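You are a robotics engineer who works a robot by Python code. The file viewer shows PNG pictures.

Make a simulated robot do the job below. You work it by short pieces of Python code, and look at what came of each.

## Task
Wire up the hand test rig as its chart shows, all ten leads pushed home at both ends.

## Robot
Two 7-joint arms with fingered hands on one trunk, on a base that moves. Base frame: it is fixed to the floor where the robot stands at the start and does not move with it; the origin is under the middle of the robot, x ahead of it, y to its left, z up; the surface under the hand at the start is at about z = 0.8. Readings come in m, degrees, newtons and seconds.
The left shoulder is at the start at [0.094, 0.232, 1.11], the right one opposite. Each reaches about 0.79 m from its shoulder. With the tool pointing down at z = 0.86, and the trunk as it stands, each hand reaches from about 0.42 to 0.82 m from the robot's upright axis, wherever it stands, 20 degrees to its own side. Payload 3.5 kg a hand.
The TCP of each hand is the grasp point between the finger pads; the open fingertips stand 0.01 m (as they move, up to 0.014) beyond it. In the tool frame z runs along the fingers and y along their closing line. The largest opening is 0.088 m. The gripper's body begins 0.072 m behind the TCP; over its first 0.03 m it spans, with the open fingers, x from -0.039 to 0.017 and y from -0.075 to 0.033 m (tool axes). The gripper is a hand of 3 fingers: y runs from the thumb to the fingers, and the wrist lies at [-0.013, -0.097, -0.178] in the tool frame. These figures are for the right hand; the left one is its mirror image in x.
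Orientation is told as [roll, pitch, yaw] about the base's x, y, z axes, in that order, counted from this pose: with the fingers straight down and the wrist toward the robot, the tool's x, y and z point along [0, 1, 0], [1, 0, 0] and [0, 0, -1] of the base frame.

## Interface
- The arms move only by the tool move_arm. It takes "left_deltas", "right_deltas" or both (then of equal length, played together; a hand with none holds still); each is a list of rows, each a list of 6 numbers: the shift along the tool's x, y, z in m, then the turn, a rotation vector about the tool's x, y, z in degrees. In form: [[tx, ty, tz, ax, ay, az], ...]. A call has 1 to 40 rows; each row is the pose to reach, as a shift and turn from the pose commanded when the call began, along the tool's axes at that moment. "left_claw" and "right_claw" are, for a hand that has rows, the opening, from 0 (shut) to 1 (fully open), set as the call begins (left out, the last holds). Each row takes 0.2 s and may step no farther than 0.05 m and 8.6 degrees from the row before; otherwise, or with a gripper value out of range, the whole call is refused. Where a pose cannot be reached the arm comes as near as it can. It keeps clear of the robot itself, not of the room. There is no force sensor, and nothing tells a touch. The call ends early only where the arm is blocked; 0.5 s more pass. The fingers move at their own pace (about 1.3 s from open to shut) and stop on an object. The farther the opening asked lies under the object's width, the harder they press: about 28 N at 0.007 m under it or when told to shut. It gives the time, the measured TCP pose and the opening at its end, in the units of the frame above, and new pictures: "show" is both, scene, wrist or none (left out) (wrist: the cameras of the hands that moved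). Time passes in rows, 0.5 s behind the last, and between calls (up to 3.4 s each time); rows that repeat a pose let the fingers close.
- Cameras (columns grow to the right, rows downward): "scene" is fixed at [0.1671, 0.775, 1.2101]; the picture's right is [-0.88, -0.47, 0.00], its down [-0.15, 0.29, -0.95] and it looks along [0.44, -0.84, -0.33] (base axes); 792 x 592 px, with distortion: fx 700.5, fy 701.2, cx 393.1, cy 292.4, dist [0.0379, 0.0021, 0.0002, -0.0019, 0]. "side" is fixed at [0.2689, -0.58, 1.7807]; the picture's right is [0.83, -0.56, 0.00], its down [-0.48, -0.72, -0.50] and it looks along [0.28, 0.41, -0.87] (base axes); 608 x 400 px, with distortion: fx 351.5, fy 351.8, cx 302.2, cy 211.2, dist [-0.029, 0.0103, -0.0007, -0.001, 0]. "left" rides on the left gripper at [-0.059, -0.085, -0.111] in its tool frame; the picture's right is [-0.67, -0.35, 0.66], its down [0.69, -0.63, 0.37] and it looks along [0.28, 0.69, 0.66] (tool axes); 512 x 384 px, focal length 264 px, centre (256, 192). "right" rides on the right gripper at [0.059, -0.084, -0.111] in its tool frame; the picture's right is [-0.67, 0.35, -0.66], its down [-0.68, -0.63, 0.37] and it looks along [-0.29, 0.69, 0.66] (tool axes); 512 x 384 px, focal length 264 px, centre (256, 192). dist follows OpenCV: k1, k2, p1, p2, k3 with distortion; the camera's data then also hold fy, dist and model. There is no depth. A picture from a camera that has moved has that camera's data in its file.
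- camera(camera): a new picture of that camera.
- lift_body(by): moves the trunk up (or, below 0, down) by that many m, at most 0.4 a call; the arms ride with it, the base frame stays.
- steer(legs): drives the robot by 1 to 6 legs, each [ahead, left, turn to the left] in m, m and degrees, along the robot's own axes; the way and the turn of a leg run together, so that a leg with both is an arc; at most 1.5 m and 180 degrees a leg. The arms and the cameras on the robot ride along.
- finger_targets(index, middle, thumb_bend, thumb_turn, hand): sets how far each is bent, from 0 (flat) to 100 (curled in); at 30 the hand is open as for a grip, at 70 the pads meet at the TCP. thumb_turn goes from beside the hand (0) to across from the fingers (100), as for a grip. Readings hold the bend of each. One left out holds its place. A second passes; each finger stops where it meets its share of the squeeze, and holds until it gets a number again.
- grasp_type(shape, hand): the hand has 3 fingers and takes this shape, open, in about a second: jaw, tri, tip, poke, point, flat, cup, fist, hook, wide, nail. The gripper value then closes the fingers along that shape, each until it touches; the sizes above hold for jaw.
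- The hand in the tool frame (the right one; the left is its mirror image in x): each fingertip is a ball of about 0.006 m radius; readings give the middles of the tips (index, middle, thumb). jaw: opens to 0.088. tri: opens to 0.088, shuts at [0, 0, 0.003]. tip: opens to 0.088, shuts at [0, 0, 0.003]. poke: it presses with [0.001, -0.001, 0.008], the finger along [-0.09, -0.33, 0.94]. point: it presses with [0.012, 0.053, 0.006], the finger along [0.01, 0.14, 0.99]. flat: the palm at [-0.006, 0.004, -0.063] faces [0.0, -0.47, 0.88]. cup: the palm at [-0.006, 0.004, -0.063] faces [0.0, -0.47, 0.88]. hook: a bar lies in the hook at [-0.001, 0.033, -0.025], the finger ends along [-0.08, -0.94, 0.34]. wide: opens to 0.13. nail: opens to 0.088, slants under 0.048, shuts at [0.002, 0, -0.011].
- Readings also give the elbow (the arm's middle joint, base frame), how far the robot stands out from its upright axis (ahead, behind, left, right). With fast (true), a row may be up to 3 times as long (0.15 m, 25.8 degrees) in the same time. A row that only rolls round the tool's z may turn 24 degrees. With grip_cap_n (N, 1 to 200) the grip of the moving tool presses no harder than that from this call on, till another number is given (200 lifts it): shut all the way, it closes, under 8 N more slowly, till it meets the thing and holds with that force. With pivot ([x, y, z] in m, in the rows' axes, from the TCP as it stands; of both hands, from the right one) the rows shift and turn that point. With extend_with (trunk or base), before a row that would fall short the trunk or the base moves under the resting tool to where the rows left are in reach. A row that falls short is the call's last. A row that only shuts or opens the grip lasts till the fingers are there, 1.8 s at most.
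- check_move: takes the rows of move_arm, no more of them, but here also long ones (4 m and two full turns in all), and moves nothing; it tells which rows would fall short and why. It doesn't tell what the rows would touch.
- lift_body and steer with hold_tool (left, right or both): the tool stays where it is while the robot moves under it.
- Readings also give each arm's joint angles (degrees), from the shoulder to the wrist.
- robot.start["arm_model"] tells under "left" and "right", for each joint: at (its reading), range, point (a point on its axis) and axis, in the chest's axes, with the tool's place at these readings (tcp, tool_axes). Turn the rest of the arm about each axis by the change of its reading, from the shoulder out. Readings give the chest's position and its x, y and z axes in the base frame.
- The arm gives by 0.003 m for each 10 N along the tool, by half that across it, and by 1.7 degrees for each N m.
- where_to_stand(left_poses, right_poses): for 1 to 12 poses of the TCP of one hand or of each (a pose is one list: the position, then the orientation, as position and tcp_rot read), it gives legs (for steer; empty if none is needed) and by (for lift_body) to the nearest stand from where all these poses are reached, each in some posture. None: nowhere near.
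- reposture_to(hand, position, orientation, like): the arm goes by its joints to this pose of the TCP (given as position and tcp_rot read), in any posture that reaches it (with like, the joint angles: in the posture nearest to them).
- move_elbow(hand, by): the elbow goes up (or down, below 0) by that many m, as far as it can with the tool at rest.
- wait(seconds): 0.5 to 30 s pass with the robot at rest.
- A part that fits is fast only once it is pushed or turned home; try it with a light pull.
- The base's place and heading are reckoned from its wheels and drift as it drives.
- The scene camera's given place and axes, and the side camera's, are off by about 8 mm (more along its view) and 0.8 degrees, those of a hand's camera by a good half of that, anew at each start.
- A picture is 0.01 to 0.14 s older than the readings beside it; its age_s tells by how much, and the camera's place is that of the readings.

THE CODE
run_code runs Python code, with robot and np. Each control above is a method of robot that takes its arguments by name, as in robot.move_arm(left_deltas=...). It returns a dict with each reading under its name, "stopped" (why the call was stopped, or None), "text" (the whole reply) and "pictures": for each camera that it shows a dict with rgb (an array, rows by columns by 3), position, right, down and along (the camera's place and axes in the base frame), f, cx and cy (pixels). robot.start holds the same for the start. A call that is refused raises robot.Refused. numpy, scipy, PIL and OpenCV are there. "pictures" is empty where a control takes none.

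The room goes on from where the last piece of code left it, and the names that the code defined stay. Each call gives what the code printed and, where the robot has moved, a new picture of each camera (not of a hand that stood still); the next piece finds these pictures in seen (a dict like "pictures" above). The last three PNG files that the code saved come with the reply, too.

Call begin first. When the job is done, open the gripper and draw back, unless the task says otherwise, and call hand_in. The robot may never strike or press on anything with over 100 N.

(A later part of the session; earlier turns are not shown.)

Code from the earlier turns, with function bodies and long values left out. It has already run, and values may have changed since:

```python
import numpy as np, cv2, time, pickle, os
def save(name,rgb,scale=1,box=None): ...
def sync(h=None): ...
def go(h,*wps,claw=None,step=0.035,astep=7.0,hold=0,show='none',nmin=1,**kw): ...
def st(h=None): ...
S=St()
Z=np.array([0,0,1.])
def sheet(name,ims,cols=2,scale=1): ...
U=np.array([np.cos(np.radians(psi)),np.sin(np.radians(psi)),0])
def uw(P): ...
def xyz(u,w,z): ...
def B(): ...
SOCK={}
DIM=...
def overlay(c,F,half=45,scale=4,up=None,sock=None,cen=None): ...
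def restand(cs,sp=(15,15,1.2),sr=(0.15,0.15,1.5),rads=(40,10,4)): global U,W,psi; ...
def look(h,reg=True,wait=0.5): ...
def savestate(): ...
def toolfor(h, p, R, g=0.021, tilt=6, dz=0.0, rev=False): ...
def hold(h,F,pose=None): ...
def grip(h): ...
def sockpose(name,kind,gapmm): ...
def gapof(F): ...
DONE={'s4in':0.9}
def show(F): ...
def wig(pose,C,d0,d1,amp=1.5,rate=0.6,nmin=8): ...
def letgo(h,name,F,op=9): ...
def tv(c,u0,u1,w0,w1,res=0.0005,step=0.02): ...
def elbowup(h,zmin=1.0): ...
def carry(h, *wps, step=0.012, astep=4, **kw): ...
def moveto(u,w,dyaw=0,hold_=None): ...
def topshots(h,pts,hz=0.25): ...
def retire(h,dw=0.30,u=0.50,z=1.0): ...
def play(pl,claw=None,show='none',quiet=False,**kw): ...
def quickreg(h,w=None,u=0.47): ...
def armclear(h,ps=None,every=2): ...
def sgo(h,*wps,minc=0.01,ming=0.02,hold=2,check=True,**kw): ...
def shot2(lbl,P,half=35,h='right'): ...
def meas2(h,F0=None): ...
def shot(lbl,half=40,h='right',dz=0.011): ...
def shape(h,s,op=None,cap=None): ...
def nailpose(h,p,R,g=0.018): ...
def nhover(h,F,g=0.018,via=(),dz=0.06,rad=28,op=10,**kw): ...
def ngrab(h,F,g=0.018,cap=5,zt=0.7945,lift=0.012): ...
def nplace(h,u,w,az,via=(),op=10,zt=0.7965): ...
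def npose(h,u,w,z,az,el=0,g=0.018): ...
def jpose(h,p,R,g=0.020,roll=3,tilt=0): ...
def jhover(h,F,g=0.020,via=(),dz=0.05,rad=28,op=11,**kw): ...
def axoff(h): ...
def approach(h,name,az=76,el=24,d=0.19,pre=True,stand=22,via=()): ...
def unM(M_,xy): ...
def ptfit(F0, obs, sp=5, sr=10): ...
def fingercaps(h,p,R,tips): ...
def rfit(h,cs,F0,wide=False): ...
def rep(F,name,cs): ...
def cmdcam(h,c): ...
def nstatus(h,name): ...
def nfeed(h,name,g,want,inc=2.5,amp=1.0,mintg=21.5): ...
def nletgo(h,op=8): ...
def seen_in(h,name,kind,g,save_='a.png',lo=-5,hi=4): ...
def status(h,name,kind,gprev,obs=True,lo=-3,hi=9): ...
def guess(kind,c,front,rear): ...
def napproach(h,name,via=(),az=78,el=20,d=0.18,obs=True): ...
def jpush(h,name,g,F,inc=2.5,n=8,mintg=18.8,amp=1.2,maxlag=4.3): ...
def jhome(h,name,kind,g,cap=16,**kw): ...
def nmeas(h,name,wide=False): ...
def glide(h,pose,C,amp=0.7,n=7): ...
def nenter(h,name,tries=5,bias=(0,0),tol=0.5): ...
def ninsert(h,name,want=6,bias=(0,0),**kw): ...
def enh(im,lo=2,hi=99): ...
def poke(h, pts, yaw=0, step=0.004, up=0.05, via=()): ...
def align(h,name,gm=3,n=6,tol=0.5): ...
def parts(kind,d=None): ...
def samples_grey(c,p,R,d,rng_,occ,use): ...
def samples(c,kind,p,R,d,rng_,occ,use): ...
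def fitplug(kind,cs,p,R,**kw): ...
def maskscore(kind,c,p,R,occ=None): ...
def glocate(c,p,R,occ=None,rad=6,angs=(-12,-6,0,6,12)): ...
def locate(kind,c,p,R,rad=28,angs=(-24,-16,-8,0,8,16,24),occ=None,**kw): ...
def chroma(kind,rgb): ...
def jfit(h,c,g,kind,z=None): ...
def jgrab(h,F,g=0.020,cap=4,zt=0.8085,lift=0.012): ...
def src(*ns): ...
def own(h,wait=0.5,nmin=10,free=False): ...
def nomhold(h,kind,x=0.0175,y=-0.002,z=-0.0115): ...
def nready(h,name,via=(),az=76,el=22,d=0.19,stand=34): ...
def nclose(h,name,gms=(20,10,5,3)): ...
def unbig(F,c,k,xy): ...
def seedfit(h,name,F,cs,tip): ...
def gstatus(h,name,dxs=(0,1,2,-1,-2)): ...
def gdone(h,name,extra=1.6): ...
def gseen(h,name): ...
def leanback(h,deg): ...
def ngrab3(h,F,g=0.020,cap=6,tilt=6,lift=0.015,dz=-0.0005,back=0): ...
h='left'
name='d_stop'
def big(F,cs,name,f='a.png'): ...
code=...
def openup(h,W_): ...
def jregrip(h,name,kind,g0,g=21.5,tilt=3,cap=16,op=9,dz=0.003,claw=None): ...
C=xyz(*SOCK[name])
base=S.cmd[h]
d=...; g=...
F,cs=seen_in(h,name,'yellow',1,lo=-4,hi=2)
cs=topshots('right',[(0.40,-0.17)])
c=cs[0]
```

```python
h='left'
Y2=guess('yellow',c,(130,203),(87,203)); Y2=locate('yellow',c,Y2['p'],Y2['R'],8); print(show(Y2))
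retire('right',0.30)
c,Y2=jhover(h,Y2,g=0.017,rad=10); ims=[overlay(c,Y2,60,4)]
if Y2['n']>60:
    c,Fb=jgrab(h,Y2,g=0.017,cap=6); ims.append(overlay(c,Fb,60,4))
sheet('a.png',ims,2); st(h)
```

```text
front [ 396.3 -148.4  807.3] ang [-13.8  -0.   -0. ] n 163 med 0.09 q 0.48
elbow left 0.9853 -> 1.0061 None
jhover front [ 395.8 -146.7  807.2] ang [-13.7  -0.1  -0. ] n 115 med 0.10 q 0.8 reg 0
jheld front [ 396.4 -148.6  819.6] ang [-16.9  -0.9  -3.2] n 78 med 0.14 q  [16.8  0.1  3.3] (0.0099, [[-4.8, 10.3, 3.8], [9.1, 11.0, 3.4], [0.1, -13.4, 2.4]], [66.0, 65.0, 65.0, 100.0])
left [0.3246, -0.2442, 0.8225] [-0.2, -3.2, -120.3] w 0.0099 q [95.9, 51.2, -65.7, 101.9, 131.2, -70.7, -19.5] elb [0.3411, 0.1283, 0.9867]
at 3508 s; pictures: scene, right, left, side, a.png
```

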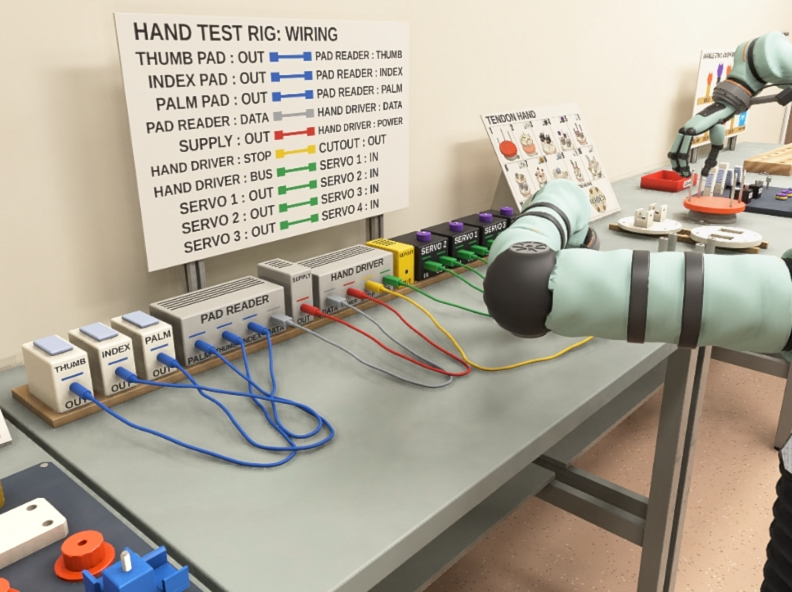

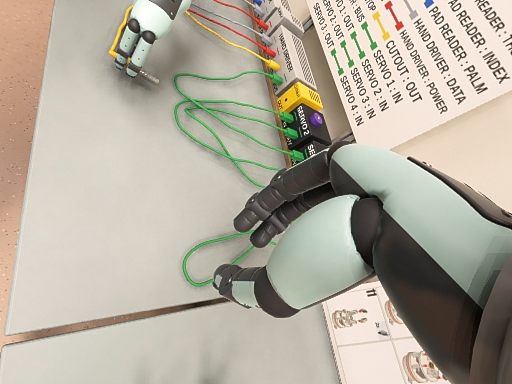

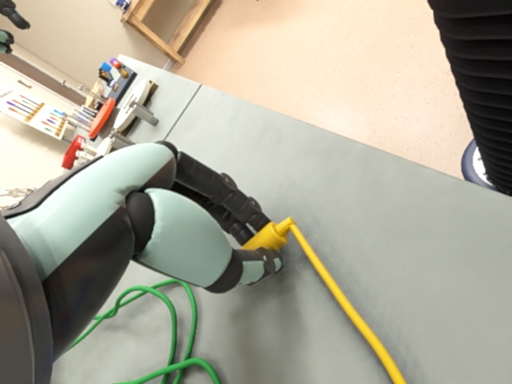

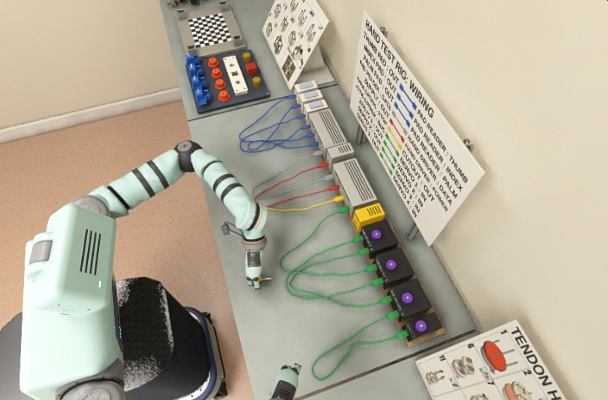

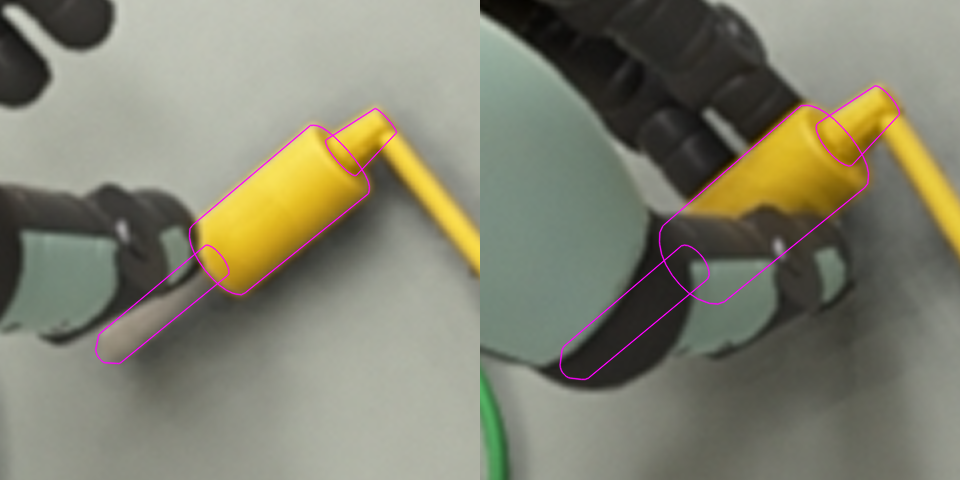

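```python
h='left'
st()
carry(h,(410,-145,880,-10),(520,-100,900,0))
_=elbowup('left',1.06)
st()
```

```text
left [0.3246, -0.2442, 0.8225] [-0.2, -3.2, -120.3] w 0.0099 q [95.9, 51.2, -65.7, 101.9, 131.2, -70.7, -19.5] elb [0.3411, 0.1283, 0.9867]
right [0.2425, -0.5356, 1.0008] [0.0, 0.0, 33.3] w 0.0236 q [99.9, 106.0, -54.8, 110.2, 147.4, -82.8, 8.2] elb [-0.1017, -0.6561, 1.0935]
elbow left 1.0376 -> 1.0697 None
left [0.4543, -0.2364, 0.9047] [1.2, 0.1, -103.3] w 0.0096 q [115.0, 52.5, -79.7, 77.2, 146.1, -73.8, -22.4] elb [0.3412, 0.1084, 1.0697]
right [0.2425, -0.5355, 1.0008] [0.0, 0.0, 33.3] w 0.0236 q [99.9, 106.0, -54.8, 110.2, 147.4, -82.8, 8.2] elb [-0.1026, -0.6567, 1.0941]
at 3513 s; pictures: scene, left, side
```

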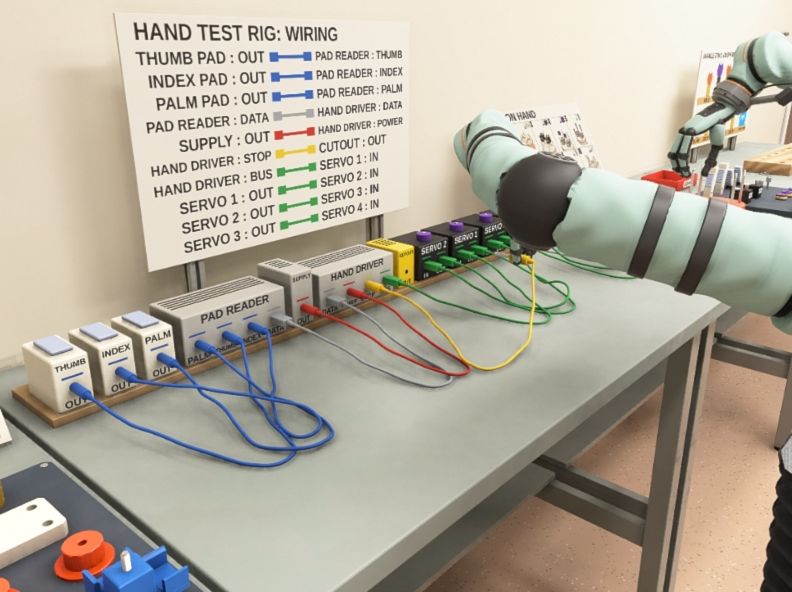

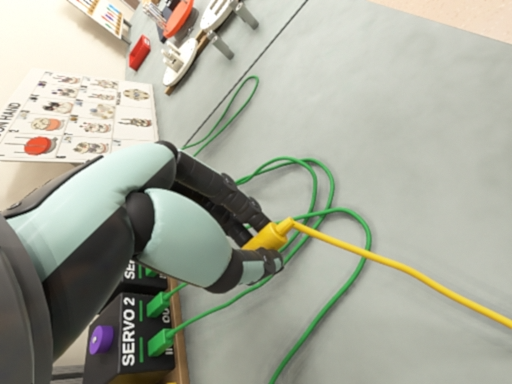

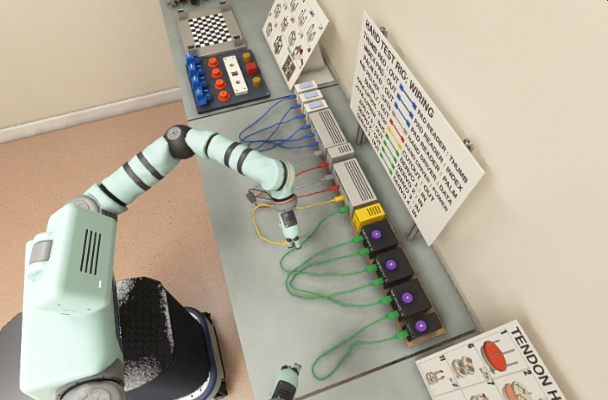

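```python
_=moveto(0.035,-0.12,hold_='left')
_=restand([look('left',False),look('right',False,wait=0)]); sync()
st()
import inspect
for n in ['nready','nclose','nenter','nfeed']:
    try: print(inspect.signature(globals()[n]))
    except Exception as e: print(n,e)
```

```text
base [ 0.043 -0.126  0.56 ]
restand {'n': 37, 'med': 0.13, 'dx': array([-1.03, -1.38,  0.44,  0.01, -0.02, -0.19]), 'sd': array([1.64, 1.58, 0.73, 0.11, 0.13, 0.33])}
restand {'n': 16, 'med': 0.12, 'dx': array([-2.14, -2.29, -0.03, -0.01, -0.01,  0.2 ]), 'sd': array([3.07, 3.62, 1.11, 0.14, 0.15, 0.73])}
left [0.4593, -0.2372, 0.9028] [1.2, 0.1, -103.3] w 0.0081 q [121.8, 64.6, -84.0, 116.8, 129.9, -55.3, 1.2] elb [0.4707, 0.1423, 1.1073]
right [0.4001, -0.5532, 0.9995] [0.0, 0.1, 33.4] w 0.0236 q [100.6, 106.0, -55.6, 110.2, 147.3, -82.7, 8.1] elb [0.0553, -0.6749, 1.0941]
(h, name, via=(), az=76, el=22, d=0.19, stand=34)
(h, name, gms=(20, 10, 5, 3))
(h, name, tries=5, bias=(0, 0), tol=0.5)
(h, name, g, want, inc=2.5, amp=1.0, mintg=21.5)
at 3518 s; pictures: scene, right, left, side
```

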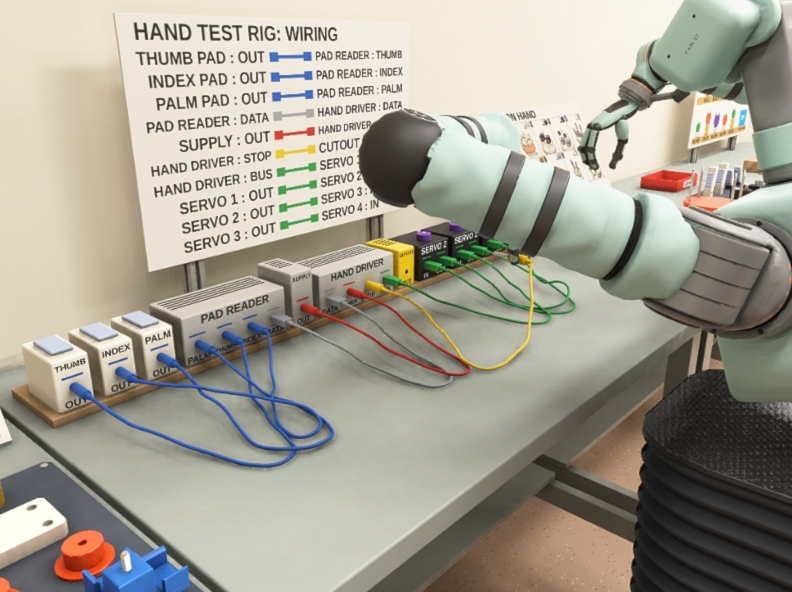

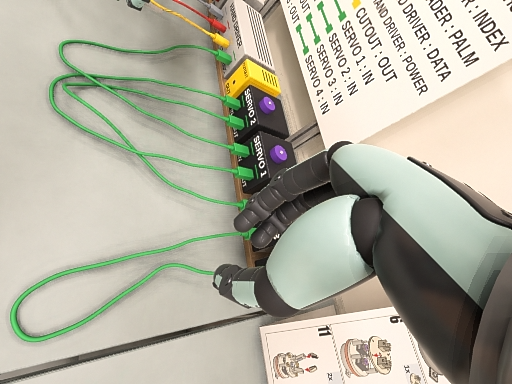

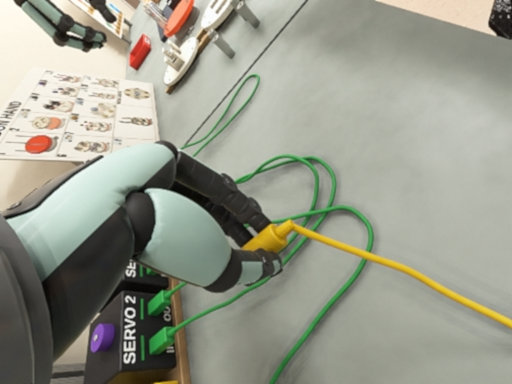

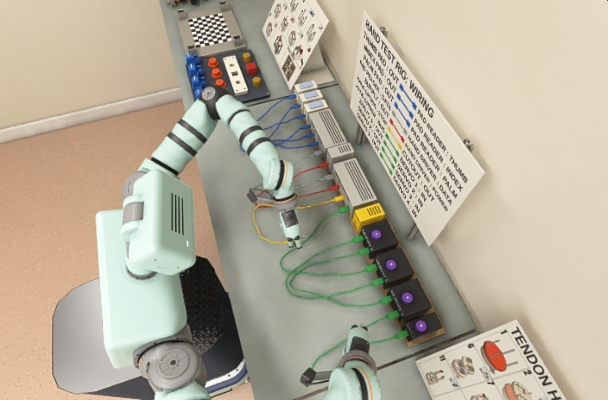

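```python
name='cutout'
r=nready(h,name,via=[(600,-80,880,0)],az=76,el=22,stand=22)
st()
```

```text
reg [37, 80] n 178 inl 141 tip [-23.22   4.7    0.13] ang [1.4 0.9 0.1] voff [0.2 0.3]
obs [ 624. -282.  957.] tilt -0.1 [16.6 -0.8  3.3] 0.0092
left [0.6004, -0.2517, 0.8423] [0.9, 0.0, -103.2] w 0.0092 q [108.6, 52.8, -80.4, 82.9, 138.8, -65.6, -24.1] elb [0.4998, 0.0979, 1.0386]
right [0.6535, -0.3781, 0.9402] [-45.5, -14.5, 80.8] w 0.0236 q [89.7, 58.0, -49.4, 90.9, 108.5, -44.4, -49.4] elb [0.2719, -0.6176, 0.9818]
at 3527 s; pictures: scene, right, left, side, a.png
```

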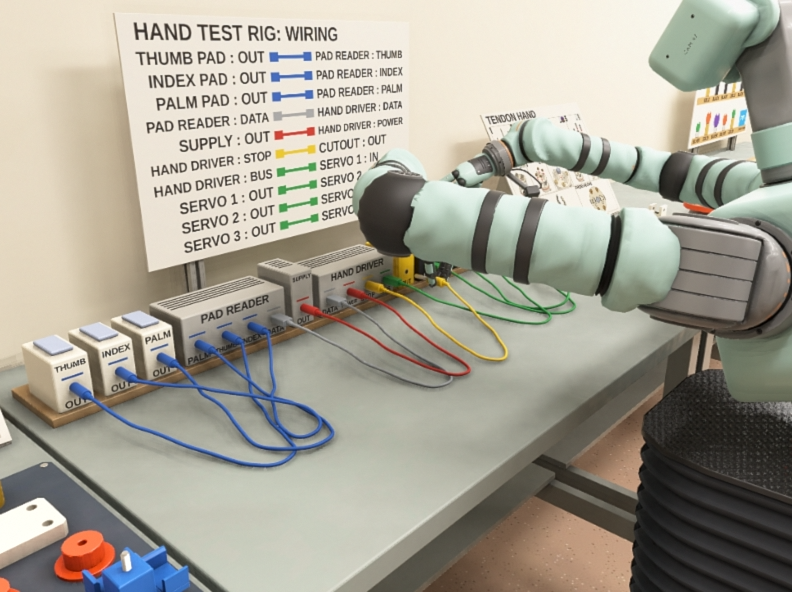

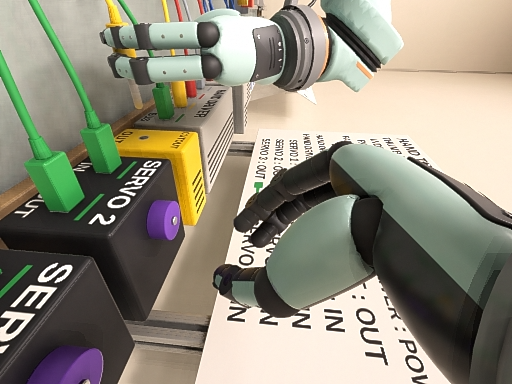

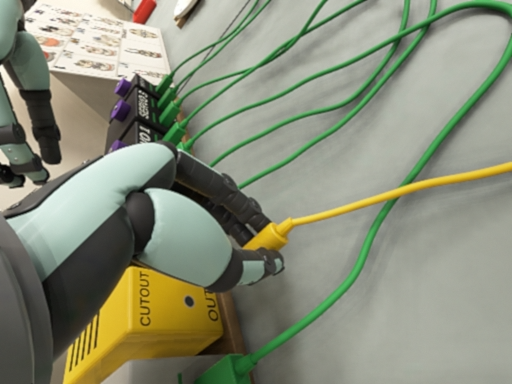

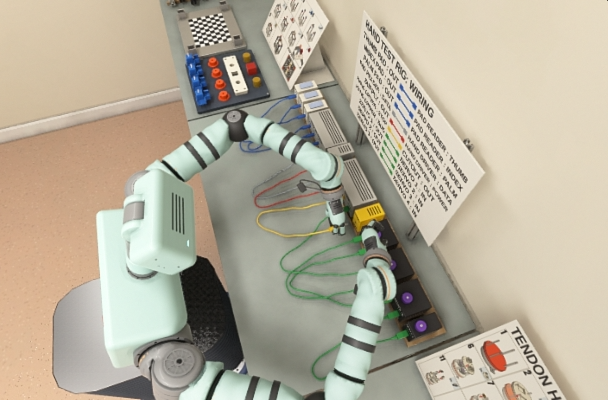

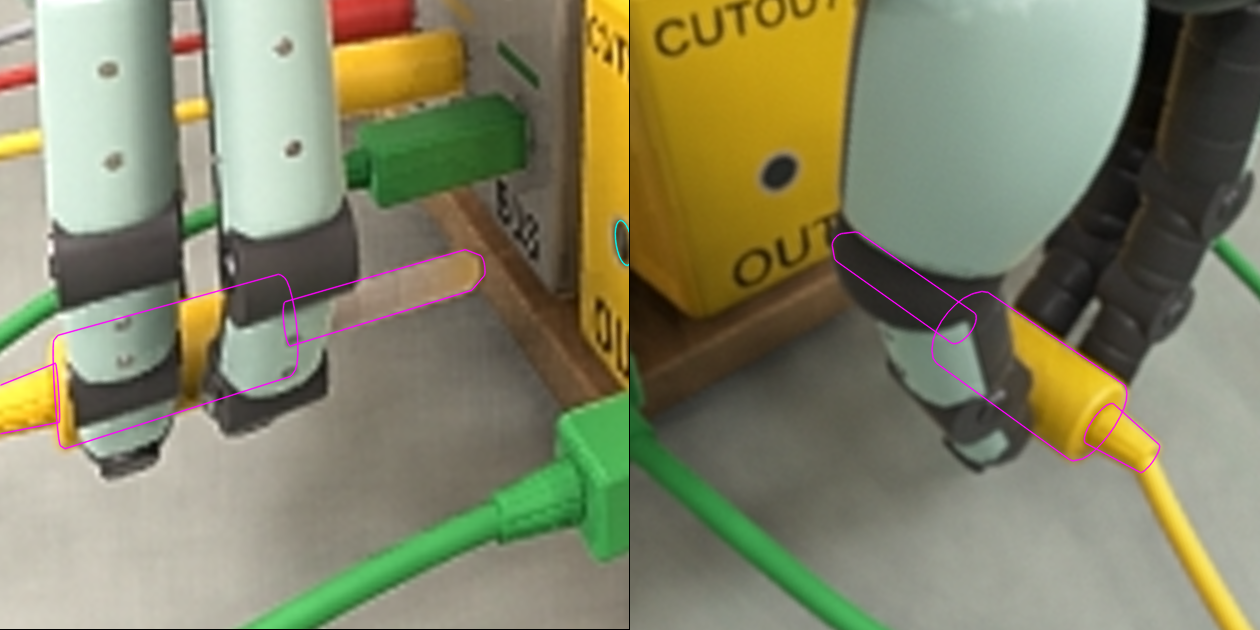

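```python
r=nclose(h,name,(14,7,4,3))
```

```text
reg [29, 76] n 176 inl 135 tip [-13.9   -1.08   0.91] ang [-0.2 -0.  -0. ] voff [0.1 0.1]
 reg [24, 71] n 169 inl 121 tip [-6.81  0.61  0.18] ang [-0.1 -0.1  0. ] voff [0.1 0.1]
 reg [24, 66] n 168 inl 119 tip [-3.87  0.21 -0.02] ang [0.1 0.1 0. ] voff [0.1 0.1]
 reg [20, 60] n 167 inl 117 tip [-2.65 -0.47 -0.5 ] ang [ 0.1 -0.   0. ] voff [0.2 0.2]
tilt -0.1 [16.8 -1.   3.3] 0.0092
at 3532 s; pictures: scene, left, side, a.png
```

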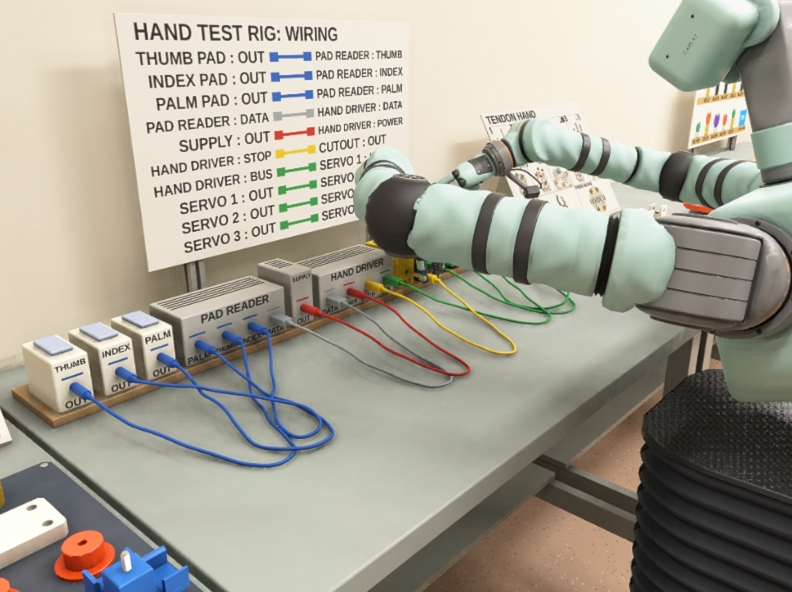

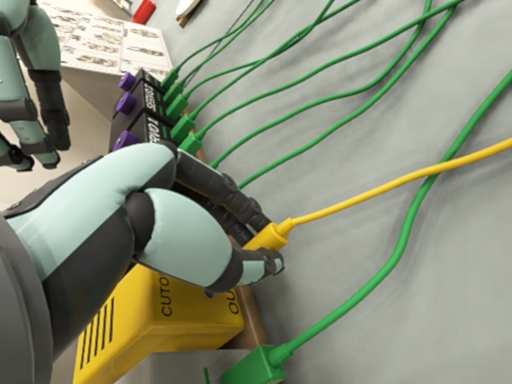

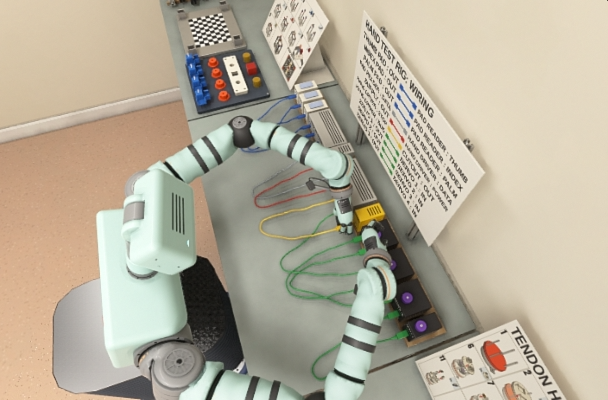

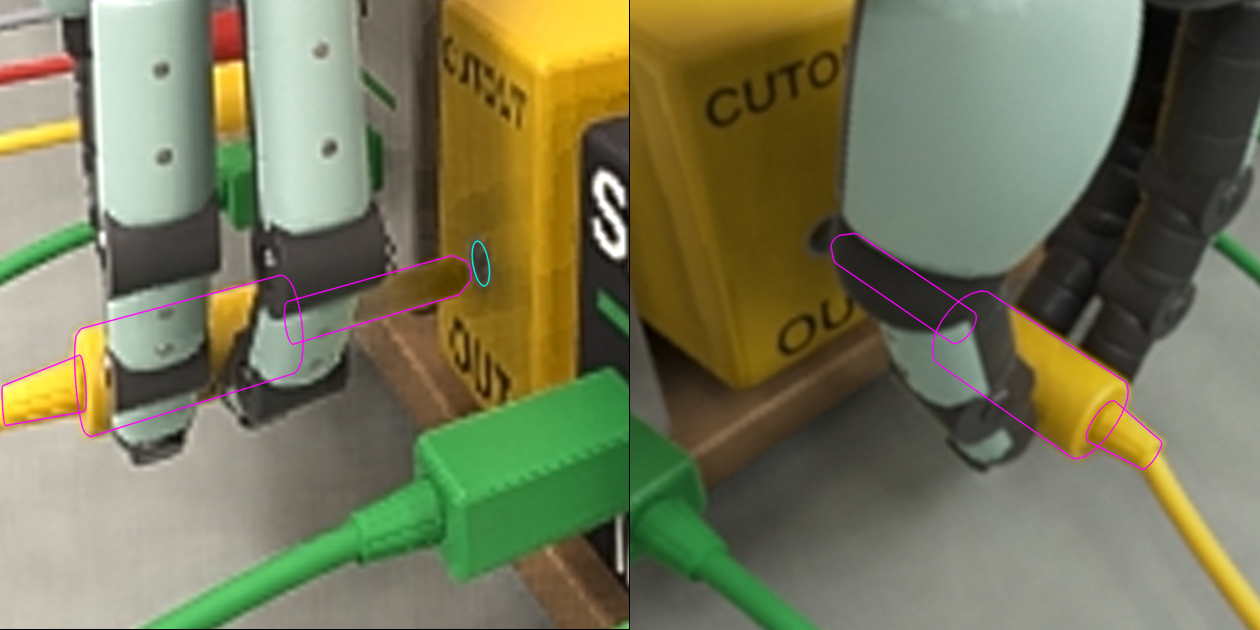

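```python
r=nenter(h,name,bias=(0,0.1),tries=4); print(r[0] if r else r)
```

```text
reg [20, 64] n 165 inl 118 tip [-2.12  0.04 -0.1 ] ang [ 0.3 -1.1 -0.1] voff [0.2 0.2]
 tcp gap 45.1 e [-0.4  0.3 -0.2] | plug gap 28.5 tip [ 1.52 -0.16 -0.24] ang [ 0.1 -0.8 -0.1] inl 114 inhand [16.6 -0.1  3.5] w 0.0098
28.5
at 3536 s; pictures: scene, left, side
```

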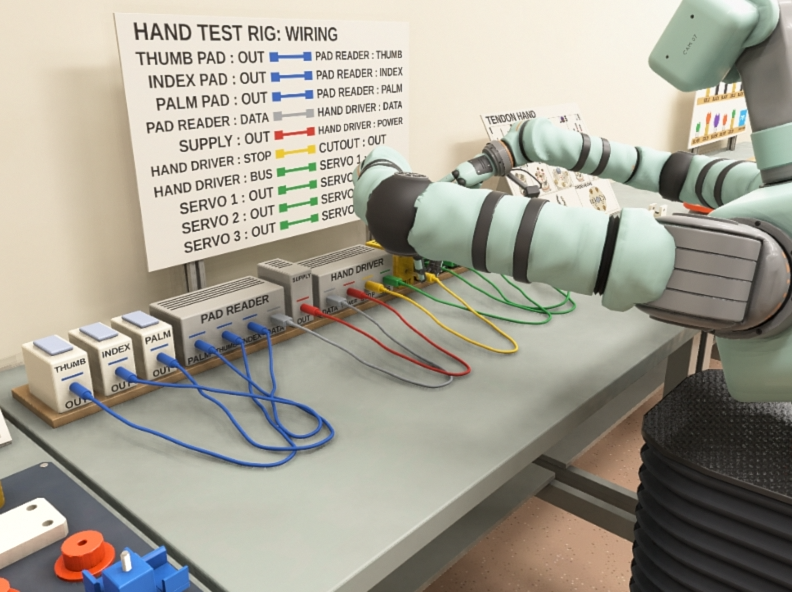

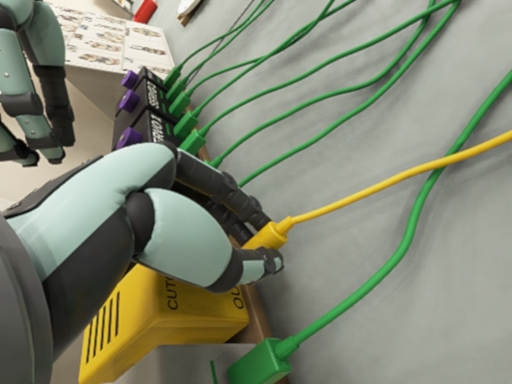

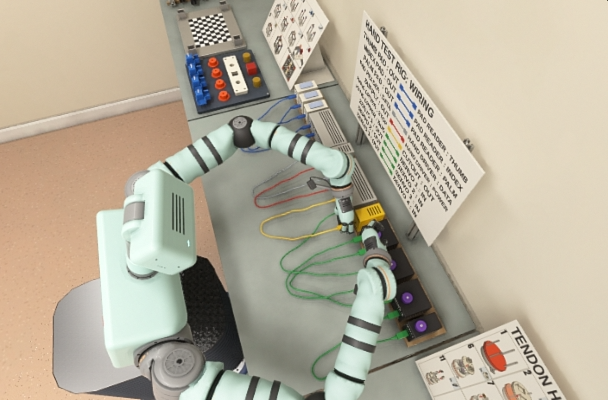

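```python
rr=nfeed(h,name,r[0],7,inc=3,amp=0.8,mintg=22); print(type(rr), rr[0] if isinstance(rr,tuple) else rr)
```

```text
tcp gap 42.1 e [-0.1 -0.1  0.4] | plug gap 25.6 tip [ 4.38 -0.18  0.51] ang [ 0.1 -0.5 -0.1] inl 114 inhand [16.5 -0.2  3.4] w 0.0098
 tcp gap 39.1 e [ 0.  -0.9  0. ] | plug gap 22.9 tip [7.11 0.04 0.78] ang [ 1.4 -0.6 -0.1] inl 112 inhand [16.2 -0.6  3.1] w 0.0106
 tcp gap 35.6 e [0.5 0.3 0.2] | plug gap 19.3 tip [10.7  -0.21  0.97] ang [ 0.6 -0.2 -0.1] inl 109 inhand [16.3 -0.5  3.3] w 0.0088
 tcp gap 34.0 e [-1.5  0.9  0.2] | plug gap 18.0 tip [11.99 -0.37  1.44] ang [-0.4  0.3 -0.2] inl 109 inhand [16.  -0.   3.4] w 0.0087
 tcp gap 31.5 e [-0.4 -0.5 -0.4] | plug gap 15.2 tip [14.83 -0.49  0.95] ang [-0.1  0.4 -0.2] inl 103 inhand [16.3 -0.2  3.5] w 0.0076
 tcp gap 27.9 e [ 0.6 -0.1 -0.8] | plug gap 12.1 tip [17.94 -0.39  0.82] ang [-0.2  0.9 -0.1] inl 107 inhand [15.8 -0.4  3.1] w 0.0076
 tcp gap 24.9 e None | plug gap 10.3 tip [19.68  0.27  0.92] ang [ 0.3  0.8 -0.1] inl 111 inhand [14.6 -0.8  2.9] w 0.0075
 tcp gap 23.4 e [-1.4  0.2  0.4] | plug gap 10.4 tip [19.55 -0.13  1.13] ang [-0.2  0.7 -0.2] inl 125 inhand [12.9 -0.6  3.1] w 0.008
 tcp gap 21.7 e [ 0.3 -0.6  0.2] | plug gap 10.3 tip [19.7  -0.14  0.87] ang [ 0.2  0.  -0.1] inl 137 inhand [11.5 -1.   3.2] w 0.008
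stall
<class 'tuple'> 10.3
at 3554 s; pictures: scene, left, side
```

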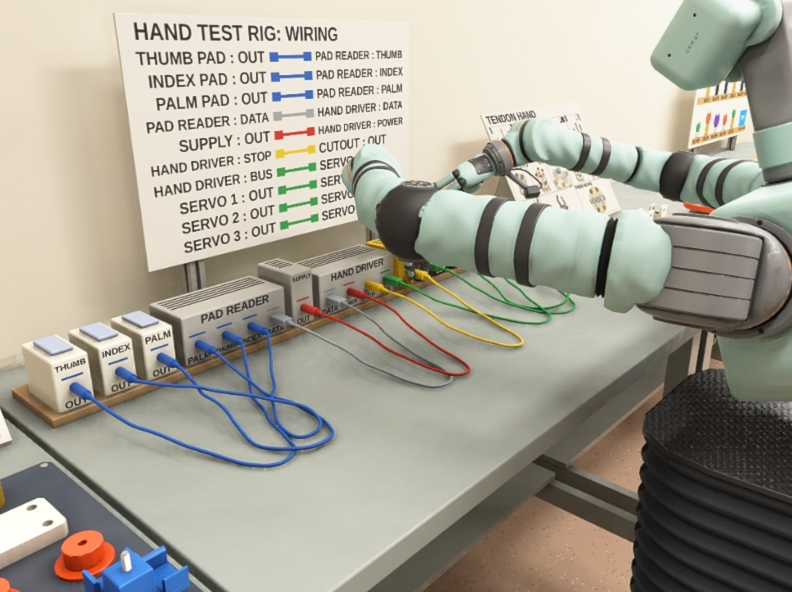

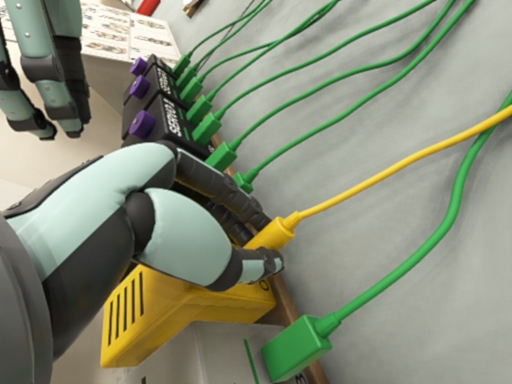

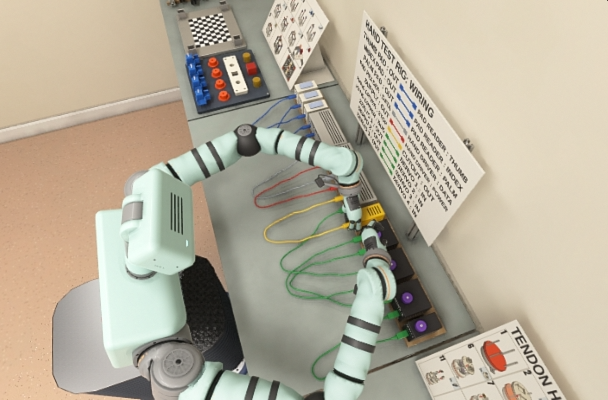

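```python
g=rr[0]
_=openup(h,14.6)
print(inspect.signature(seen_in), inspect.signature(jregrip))
_=seen_in(h,name,'yellow',round(g))
print(type(_), (_[0] if isinstance(_,tuple) else None))
```

```text
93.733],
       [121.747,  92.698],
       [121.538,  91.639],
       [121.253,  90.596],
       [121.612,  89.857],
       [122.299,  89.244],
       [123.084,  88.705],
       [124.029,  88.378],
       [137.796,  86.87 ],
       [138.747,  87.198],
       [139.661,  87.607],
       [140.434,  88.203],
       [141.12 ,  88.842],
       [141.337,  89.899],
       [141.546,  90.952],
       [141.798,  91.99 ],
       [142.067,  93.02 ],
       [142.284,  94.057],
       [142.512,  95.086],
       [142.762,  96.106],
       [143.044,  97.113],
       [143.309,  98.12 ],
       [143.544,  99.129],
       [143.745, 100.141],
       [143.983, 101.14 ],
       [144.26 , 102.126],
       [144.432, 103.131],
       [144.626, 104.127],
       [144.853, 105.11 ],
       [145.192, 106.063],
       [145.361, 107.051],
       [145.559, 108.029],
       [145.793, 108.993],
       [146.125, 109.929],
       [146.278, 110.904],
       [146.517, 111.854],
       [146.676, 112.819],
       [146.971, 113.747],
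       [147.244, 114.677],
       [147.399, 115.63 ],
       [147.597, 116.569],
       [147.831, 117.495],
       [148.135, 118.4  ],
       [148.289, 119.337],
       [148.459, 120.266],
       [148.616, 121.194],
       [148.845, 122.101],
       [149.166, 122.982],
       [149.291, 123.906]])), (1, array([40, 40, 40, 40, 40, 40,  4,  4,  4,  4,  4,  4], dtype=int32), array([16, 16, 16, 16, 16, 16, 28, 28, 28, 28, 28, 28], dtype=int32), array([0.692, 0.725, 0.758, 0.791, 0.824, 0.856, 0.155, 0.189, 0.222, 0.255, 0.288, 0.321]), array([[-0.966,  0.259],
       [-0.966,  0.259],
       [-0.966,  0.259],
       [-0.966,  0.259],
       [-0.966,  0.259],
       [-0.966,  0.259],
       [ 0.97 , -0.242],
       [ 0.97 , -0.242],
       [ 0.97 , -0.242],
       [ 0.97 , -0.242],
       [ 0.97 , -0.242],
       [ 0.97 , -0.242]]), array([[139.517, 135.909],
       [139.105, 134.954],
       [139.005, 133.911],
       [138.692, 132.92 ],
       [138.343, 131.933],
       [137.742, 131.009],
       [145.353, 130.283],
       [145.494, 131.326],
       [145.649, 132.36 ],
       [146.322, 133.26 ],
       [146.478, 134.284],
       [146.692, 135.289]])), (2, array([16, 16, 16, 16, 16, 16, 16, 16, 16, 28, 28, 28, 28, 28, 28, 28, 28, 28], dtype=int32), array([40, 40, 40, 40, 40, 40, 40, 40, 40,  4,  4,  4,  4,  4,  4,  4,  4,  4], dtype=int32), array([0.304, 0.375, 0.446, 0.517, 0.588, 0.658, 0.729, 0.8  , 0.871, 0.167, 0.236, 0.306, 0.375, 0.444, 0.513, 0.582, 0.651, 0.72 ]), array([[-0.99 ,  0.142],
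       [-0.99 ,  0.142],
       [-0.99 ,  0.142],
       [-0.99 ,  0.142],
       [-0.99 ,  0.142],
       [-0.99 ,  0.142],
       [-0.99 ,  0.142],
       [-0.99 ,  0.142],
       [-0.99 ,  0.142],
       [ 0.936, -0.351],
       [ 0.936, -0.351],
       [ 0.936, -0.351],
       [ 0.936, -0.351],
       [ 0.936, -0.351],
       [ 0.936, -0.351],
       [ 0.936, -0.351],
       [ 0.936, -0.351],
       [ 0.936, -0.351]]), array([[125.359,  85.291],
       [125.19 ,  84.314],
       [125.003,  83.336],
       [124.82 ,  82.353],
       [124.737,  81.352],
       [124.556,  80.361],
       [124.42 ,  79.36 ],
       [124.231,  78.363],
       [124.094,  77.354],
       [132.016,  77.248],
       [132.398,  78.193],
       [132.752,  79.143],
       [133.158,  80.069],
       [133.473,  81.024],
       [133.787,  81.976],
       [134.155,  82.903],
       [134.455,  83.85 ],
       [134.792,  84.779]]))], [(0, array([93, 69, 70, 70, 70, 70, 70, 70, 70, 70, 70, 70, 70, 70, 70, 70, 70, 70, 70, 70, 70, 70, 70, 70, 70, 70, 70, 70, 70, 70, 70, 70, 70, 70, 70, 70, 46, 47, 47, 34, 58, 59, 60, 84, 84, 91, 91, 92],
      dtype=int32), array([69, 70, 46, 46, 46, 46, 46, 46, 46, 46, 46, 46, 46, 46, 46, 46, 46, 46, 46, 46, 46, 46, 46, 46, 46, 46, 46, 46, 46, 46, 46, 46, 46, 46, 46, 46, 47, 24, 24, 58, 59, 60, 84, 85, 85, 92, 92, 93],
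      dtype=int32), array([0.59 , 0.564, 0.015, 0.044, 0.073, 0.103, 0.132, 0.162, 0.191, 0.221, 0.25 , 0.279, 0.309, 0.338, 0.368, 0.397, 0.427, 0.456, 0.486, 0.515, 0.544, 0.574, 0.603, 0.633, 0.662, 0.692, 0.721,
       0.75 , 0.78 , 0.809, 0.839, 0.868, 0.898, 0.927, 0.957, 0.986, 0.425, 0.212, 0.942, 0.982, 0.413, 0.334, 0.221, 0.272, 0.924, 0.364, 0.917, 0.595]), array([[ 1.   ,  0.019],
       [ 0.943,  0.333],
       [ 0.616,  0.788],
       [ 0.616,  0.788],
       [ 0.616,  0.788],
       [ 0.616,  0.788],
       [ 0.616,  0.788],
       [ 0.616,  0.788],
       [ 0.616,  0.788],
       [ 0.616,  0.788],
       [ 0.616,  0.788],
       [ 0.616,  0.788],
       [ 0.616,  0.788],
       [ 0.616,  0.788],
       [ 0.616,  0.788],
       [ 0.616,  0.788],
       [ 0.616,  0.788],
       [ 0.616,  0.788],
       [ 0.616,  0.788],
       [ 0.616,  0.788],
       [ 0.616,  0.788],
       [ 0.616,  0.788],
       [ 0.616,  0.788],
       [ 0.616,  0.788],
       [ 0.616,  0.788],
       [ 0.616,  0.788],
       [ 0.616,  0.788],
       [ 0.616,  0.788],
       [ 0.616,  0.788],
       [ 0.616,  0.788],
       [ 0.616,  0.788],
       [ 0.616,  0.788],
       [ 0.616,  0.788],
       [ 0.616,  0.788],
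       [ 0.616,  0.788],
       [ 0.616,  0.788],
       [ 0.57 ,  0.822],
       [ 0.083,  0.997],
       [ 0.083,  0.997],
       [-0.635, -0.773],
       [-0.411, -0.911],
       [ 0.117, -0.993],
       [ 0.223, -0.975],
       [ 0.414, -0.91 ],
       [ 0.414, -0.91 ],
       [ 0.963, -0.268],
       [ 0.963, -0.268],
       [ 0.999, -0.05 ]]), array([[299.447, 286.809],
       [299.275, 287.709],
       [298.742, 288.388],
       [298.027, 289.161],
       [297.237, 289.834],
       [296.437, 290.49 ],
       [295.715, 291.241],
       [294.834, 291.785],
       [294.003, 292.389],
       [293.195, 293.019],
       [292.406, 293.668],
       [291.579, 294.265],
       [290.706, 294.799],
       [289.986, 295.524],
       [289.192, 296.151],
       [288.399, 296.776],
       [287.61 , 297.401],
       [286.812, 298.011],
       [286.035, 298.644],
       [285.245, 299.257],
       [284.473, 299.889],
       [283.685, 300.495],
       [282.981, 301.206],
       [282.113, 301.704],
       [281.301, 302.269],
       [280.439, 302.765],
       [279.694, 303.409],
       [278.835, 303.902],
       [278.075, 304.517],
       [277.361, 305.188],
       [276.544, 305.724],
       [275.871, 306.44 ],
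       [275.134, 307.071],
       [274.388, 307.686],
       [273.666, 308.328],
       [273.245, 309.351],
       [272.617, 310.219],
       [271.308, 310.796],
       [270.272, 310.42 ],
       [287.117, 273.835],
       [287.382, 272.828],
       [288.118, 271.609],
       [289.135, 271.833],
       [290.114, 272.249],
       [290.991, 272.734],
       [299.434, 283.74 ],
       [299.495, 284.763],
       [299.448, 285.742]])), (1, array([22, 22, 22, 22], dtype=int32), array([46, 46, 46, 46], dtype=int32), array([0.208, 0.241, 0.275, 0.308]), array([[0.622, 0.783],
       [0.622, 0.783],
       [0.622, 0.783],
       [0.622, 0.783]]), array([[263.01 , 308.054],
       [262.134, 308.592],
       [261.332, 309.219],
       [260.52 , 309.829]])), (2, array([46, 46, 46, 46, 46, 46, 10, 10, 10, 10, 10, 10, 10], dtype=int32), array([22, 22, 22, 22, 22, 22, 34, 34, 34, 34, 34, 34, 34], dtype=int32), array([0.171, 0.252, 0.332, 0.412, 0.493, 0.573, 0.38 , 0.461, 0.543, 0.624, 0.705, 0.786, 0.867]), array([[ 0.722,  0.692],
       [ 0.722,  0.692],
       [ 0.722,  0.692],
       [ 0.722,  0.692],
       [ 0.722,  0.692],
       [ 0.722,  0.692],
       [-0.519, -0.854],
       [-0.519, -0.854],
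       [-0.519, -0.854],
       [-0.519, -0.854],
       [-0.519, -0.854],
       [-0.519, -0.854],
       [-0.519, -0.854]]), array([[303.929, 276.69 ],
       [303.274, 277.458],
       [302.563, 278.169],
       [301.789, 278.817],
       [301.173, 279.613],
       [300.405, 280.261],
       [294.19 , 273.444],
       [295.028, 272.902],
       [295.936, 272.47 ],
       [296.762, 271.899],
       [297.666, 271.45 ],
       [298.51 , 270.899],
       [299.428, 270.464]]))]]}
at 3559 s; pictures: scene, left, side, a.png
```

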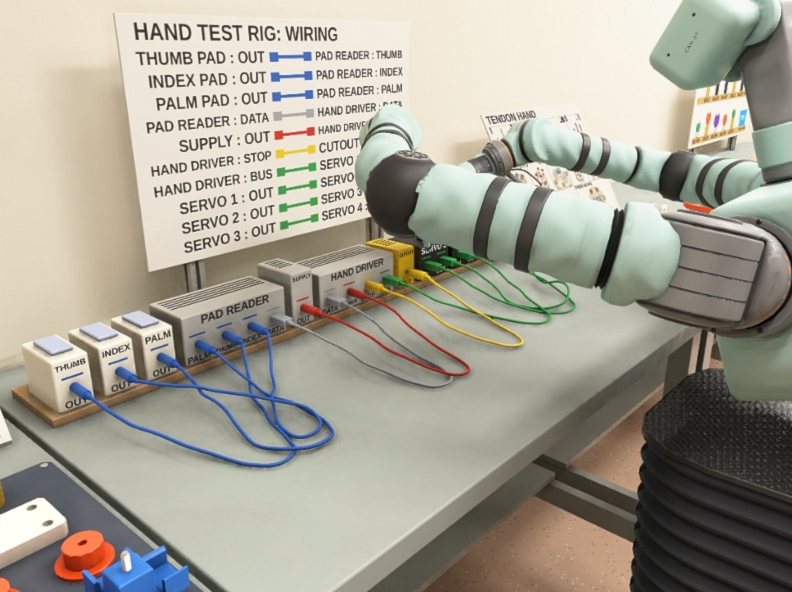

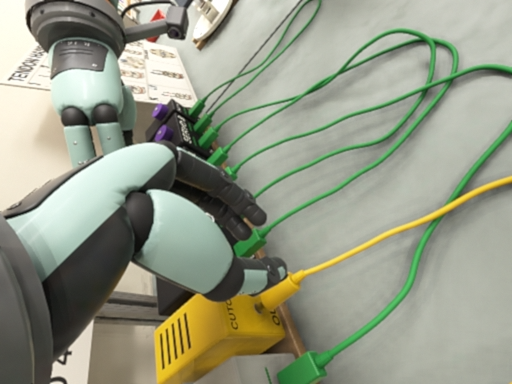

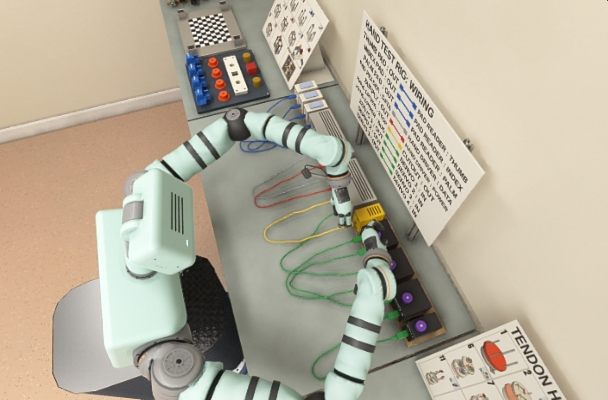

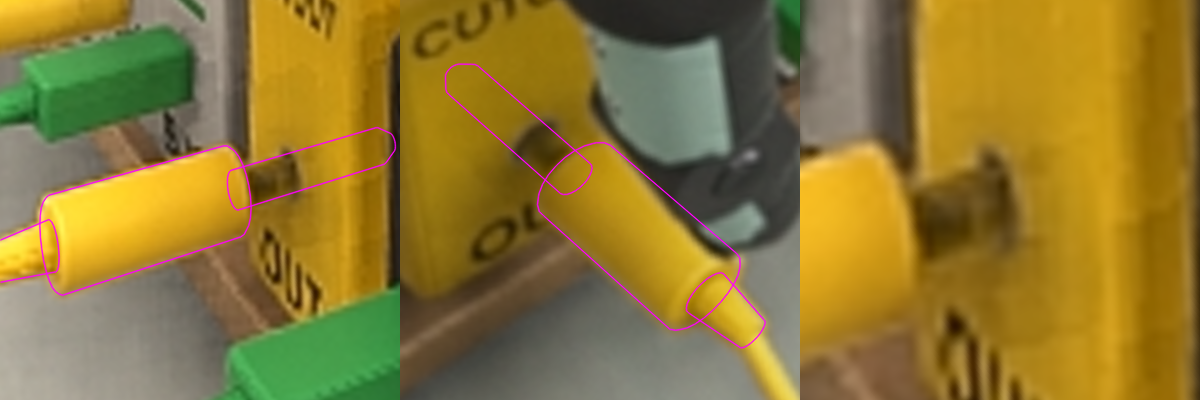

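```python
F=_[0]; g=gapof(F); print(g)
g,F,cs=jregrip(h,name,'yellow',g,g=22,cap=28,dz=0.0028,claw=0)
print(g,F['tg'], list(F.keys()))
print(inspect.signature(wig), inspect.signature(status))
print(np.round(C,3) if 'C' in globals() else None)
```

```text
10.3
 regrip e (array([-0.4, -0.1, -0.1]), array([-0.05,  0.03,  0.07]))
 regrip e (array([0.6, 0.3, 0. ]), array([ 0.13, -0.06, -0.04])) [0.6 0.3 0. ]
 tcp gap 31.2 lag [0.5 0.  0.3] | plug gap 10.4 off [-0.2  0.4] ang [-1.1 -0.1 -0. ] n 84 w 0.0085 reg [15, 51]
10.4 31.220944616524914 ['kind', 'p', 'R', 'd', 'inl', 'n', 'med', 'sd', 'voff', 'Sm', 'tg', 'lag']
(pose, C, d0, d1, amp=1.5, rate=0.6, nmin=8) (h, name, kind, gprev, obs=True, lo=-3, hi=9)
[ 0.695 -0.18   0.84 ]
at 3566 s; pictures: scene, left, side
```

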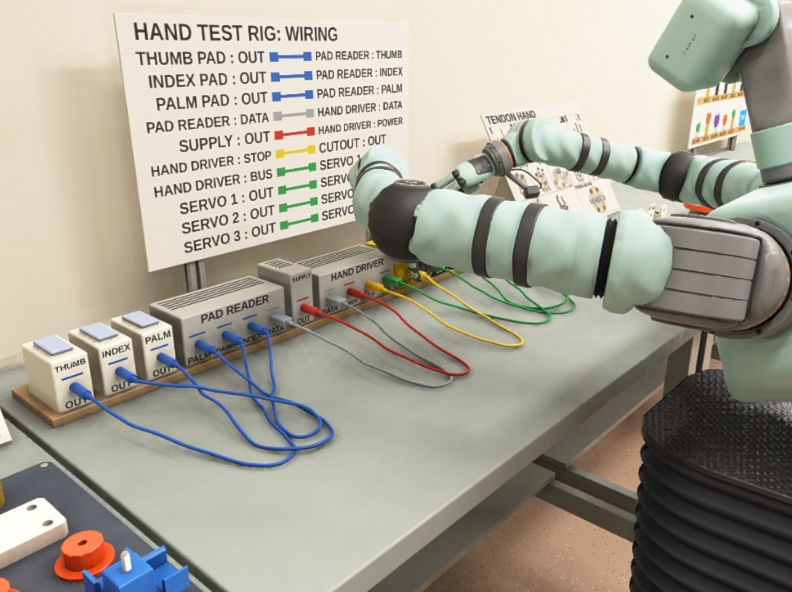

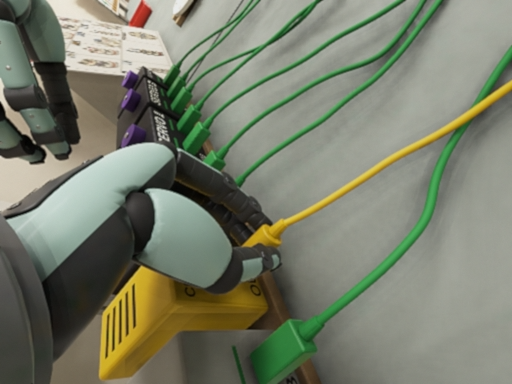

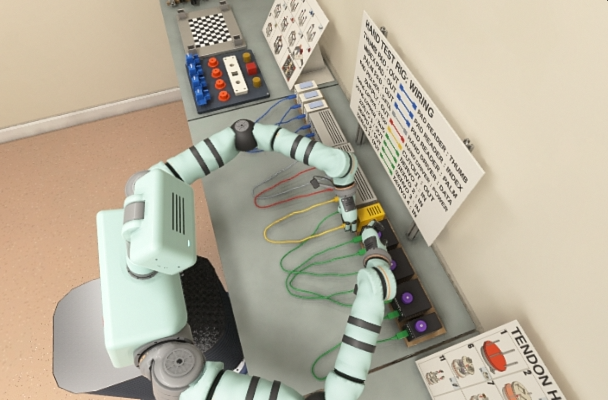

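```python
for n in ['wig','jpush','letgo']:
    try:
        s=src(n)
        if s: print(s)
    except Exception as e: print(n,e)
print(uw(C), xyz(0.7149,0.019,0.84), xyz(0.7149,-0.077,0.84))
```

```text
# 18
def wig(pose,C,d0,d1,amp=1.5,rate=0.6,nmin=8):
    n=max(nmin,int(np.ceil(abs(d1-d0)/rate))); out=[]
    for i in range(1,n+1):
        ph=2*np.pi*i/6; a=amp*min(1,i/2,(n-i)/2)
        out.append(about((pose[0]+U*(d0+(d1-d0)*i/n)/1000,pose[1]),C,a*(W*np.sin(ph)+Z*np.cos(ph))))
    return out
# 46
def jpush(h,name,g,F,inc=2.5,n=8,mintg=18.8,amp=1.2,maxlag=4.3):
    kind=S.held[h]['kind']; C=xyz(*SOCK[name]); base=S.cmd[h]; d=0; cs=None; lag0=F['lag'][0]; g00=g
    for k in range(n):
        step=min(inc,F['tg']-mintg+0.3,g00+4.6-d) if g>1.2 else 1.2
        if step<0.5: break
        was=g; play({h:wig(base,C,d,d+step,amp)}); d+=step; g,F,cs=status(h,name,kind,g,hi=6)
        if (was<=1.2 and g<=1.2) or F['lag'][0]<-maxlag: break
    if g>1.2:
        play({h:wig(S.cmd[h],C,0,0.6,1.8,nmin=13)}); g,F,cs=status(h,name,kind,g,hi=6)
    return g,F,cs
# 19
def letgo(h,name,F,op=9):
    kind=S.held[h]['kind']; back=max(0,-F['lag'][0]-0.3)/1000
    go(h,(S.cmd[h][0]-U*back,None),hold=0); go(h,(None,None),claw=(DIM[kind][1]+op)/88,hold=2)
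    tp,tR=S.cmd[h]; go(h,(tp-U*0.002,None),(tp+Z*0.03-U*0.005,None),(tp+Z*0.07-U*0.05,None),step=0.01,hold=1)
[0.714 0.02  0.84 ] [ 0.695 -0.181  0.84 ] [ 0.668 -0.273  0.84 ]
at 3566 s; pictures: none, as the robot has not moved
```

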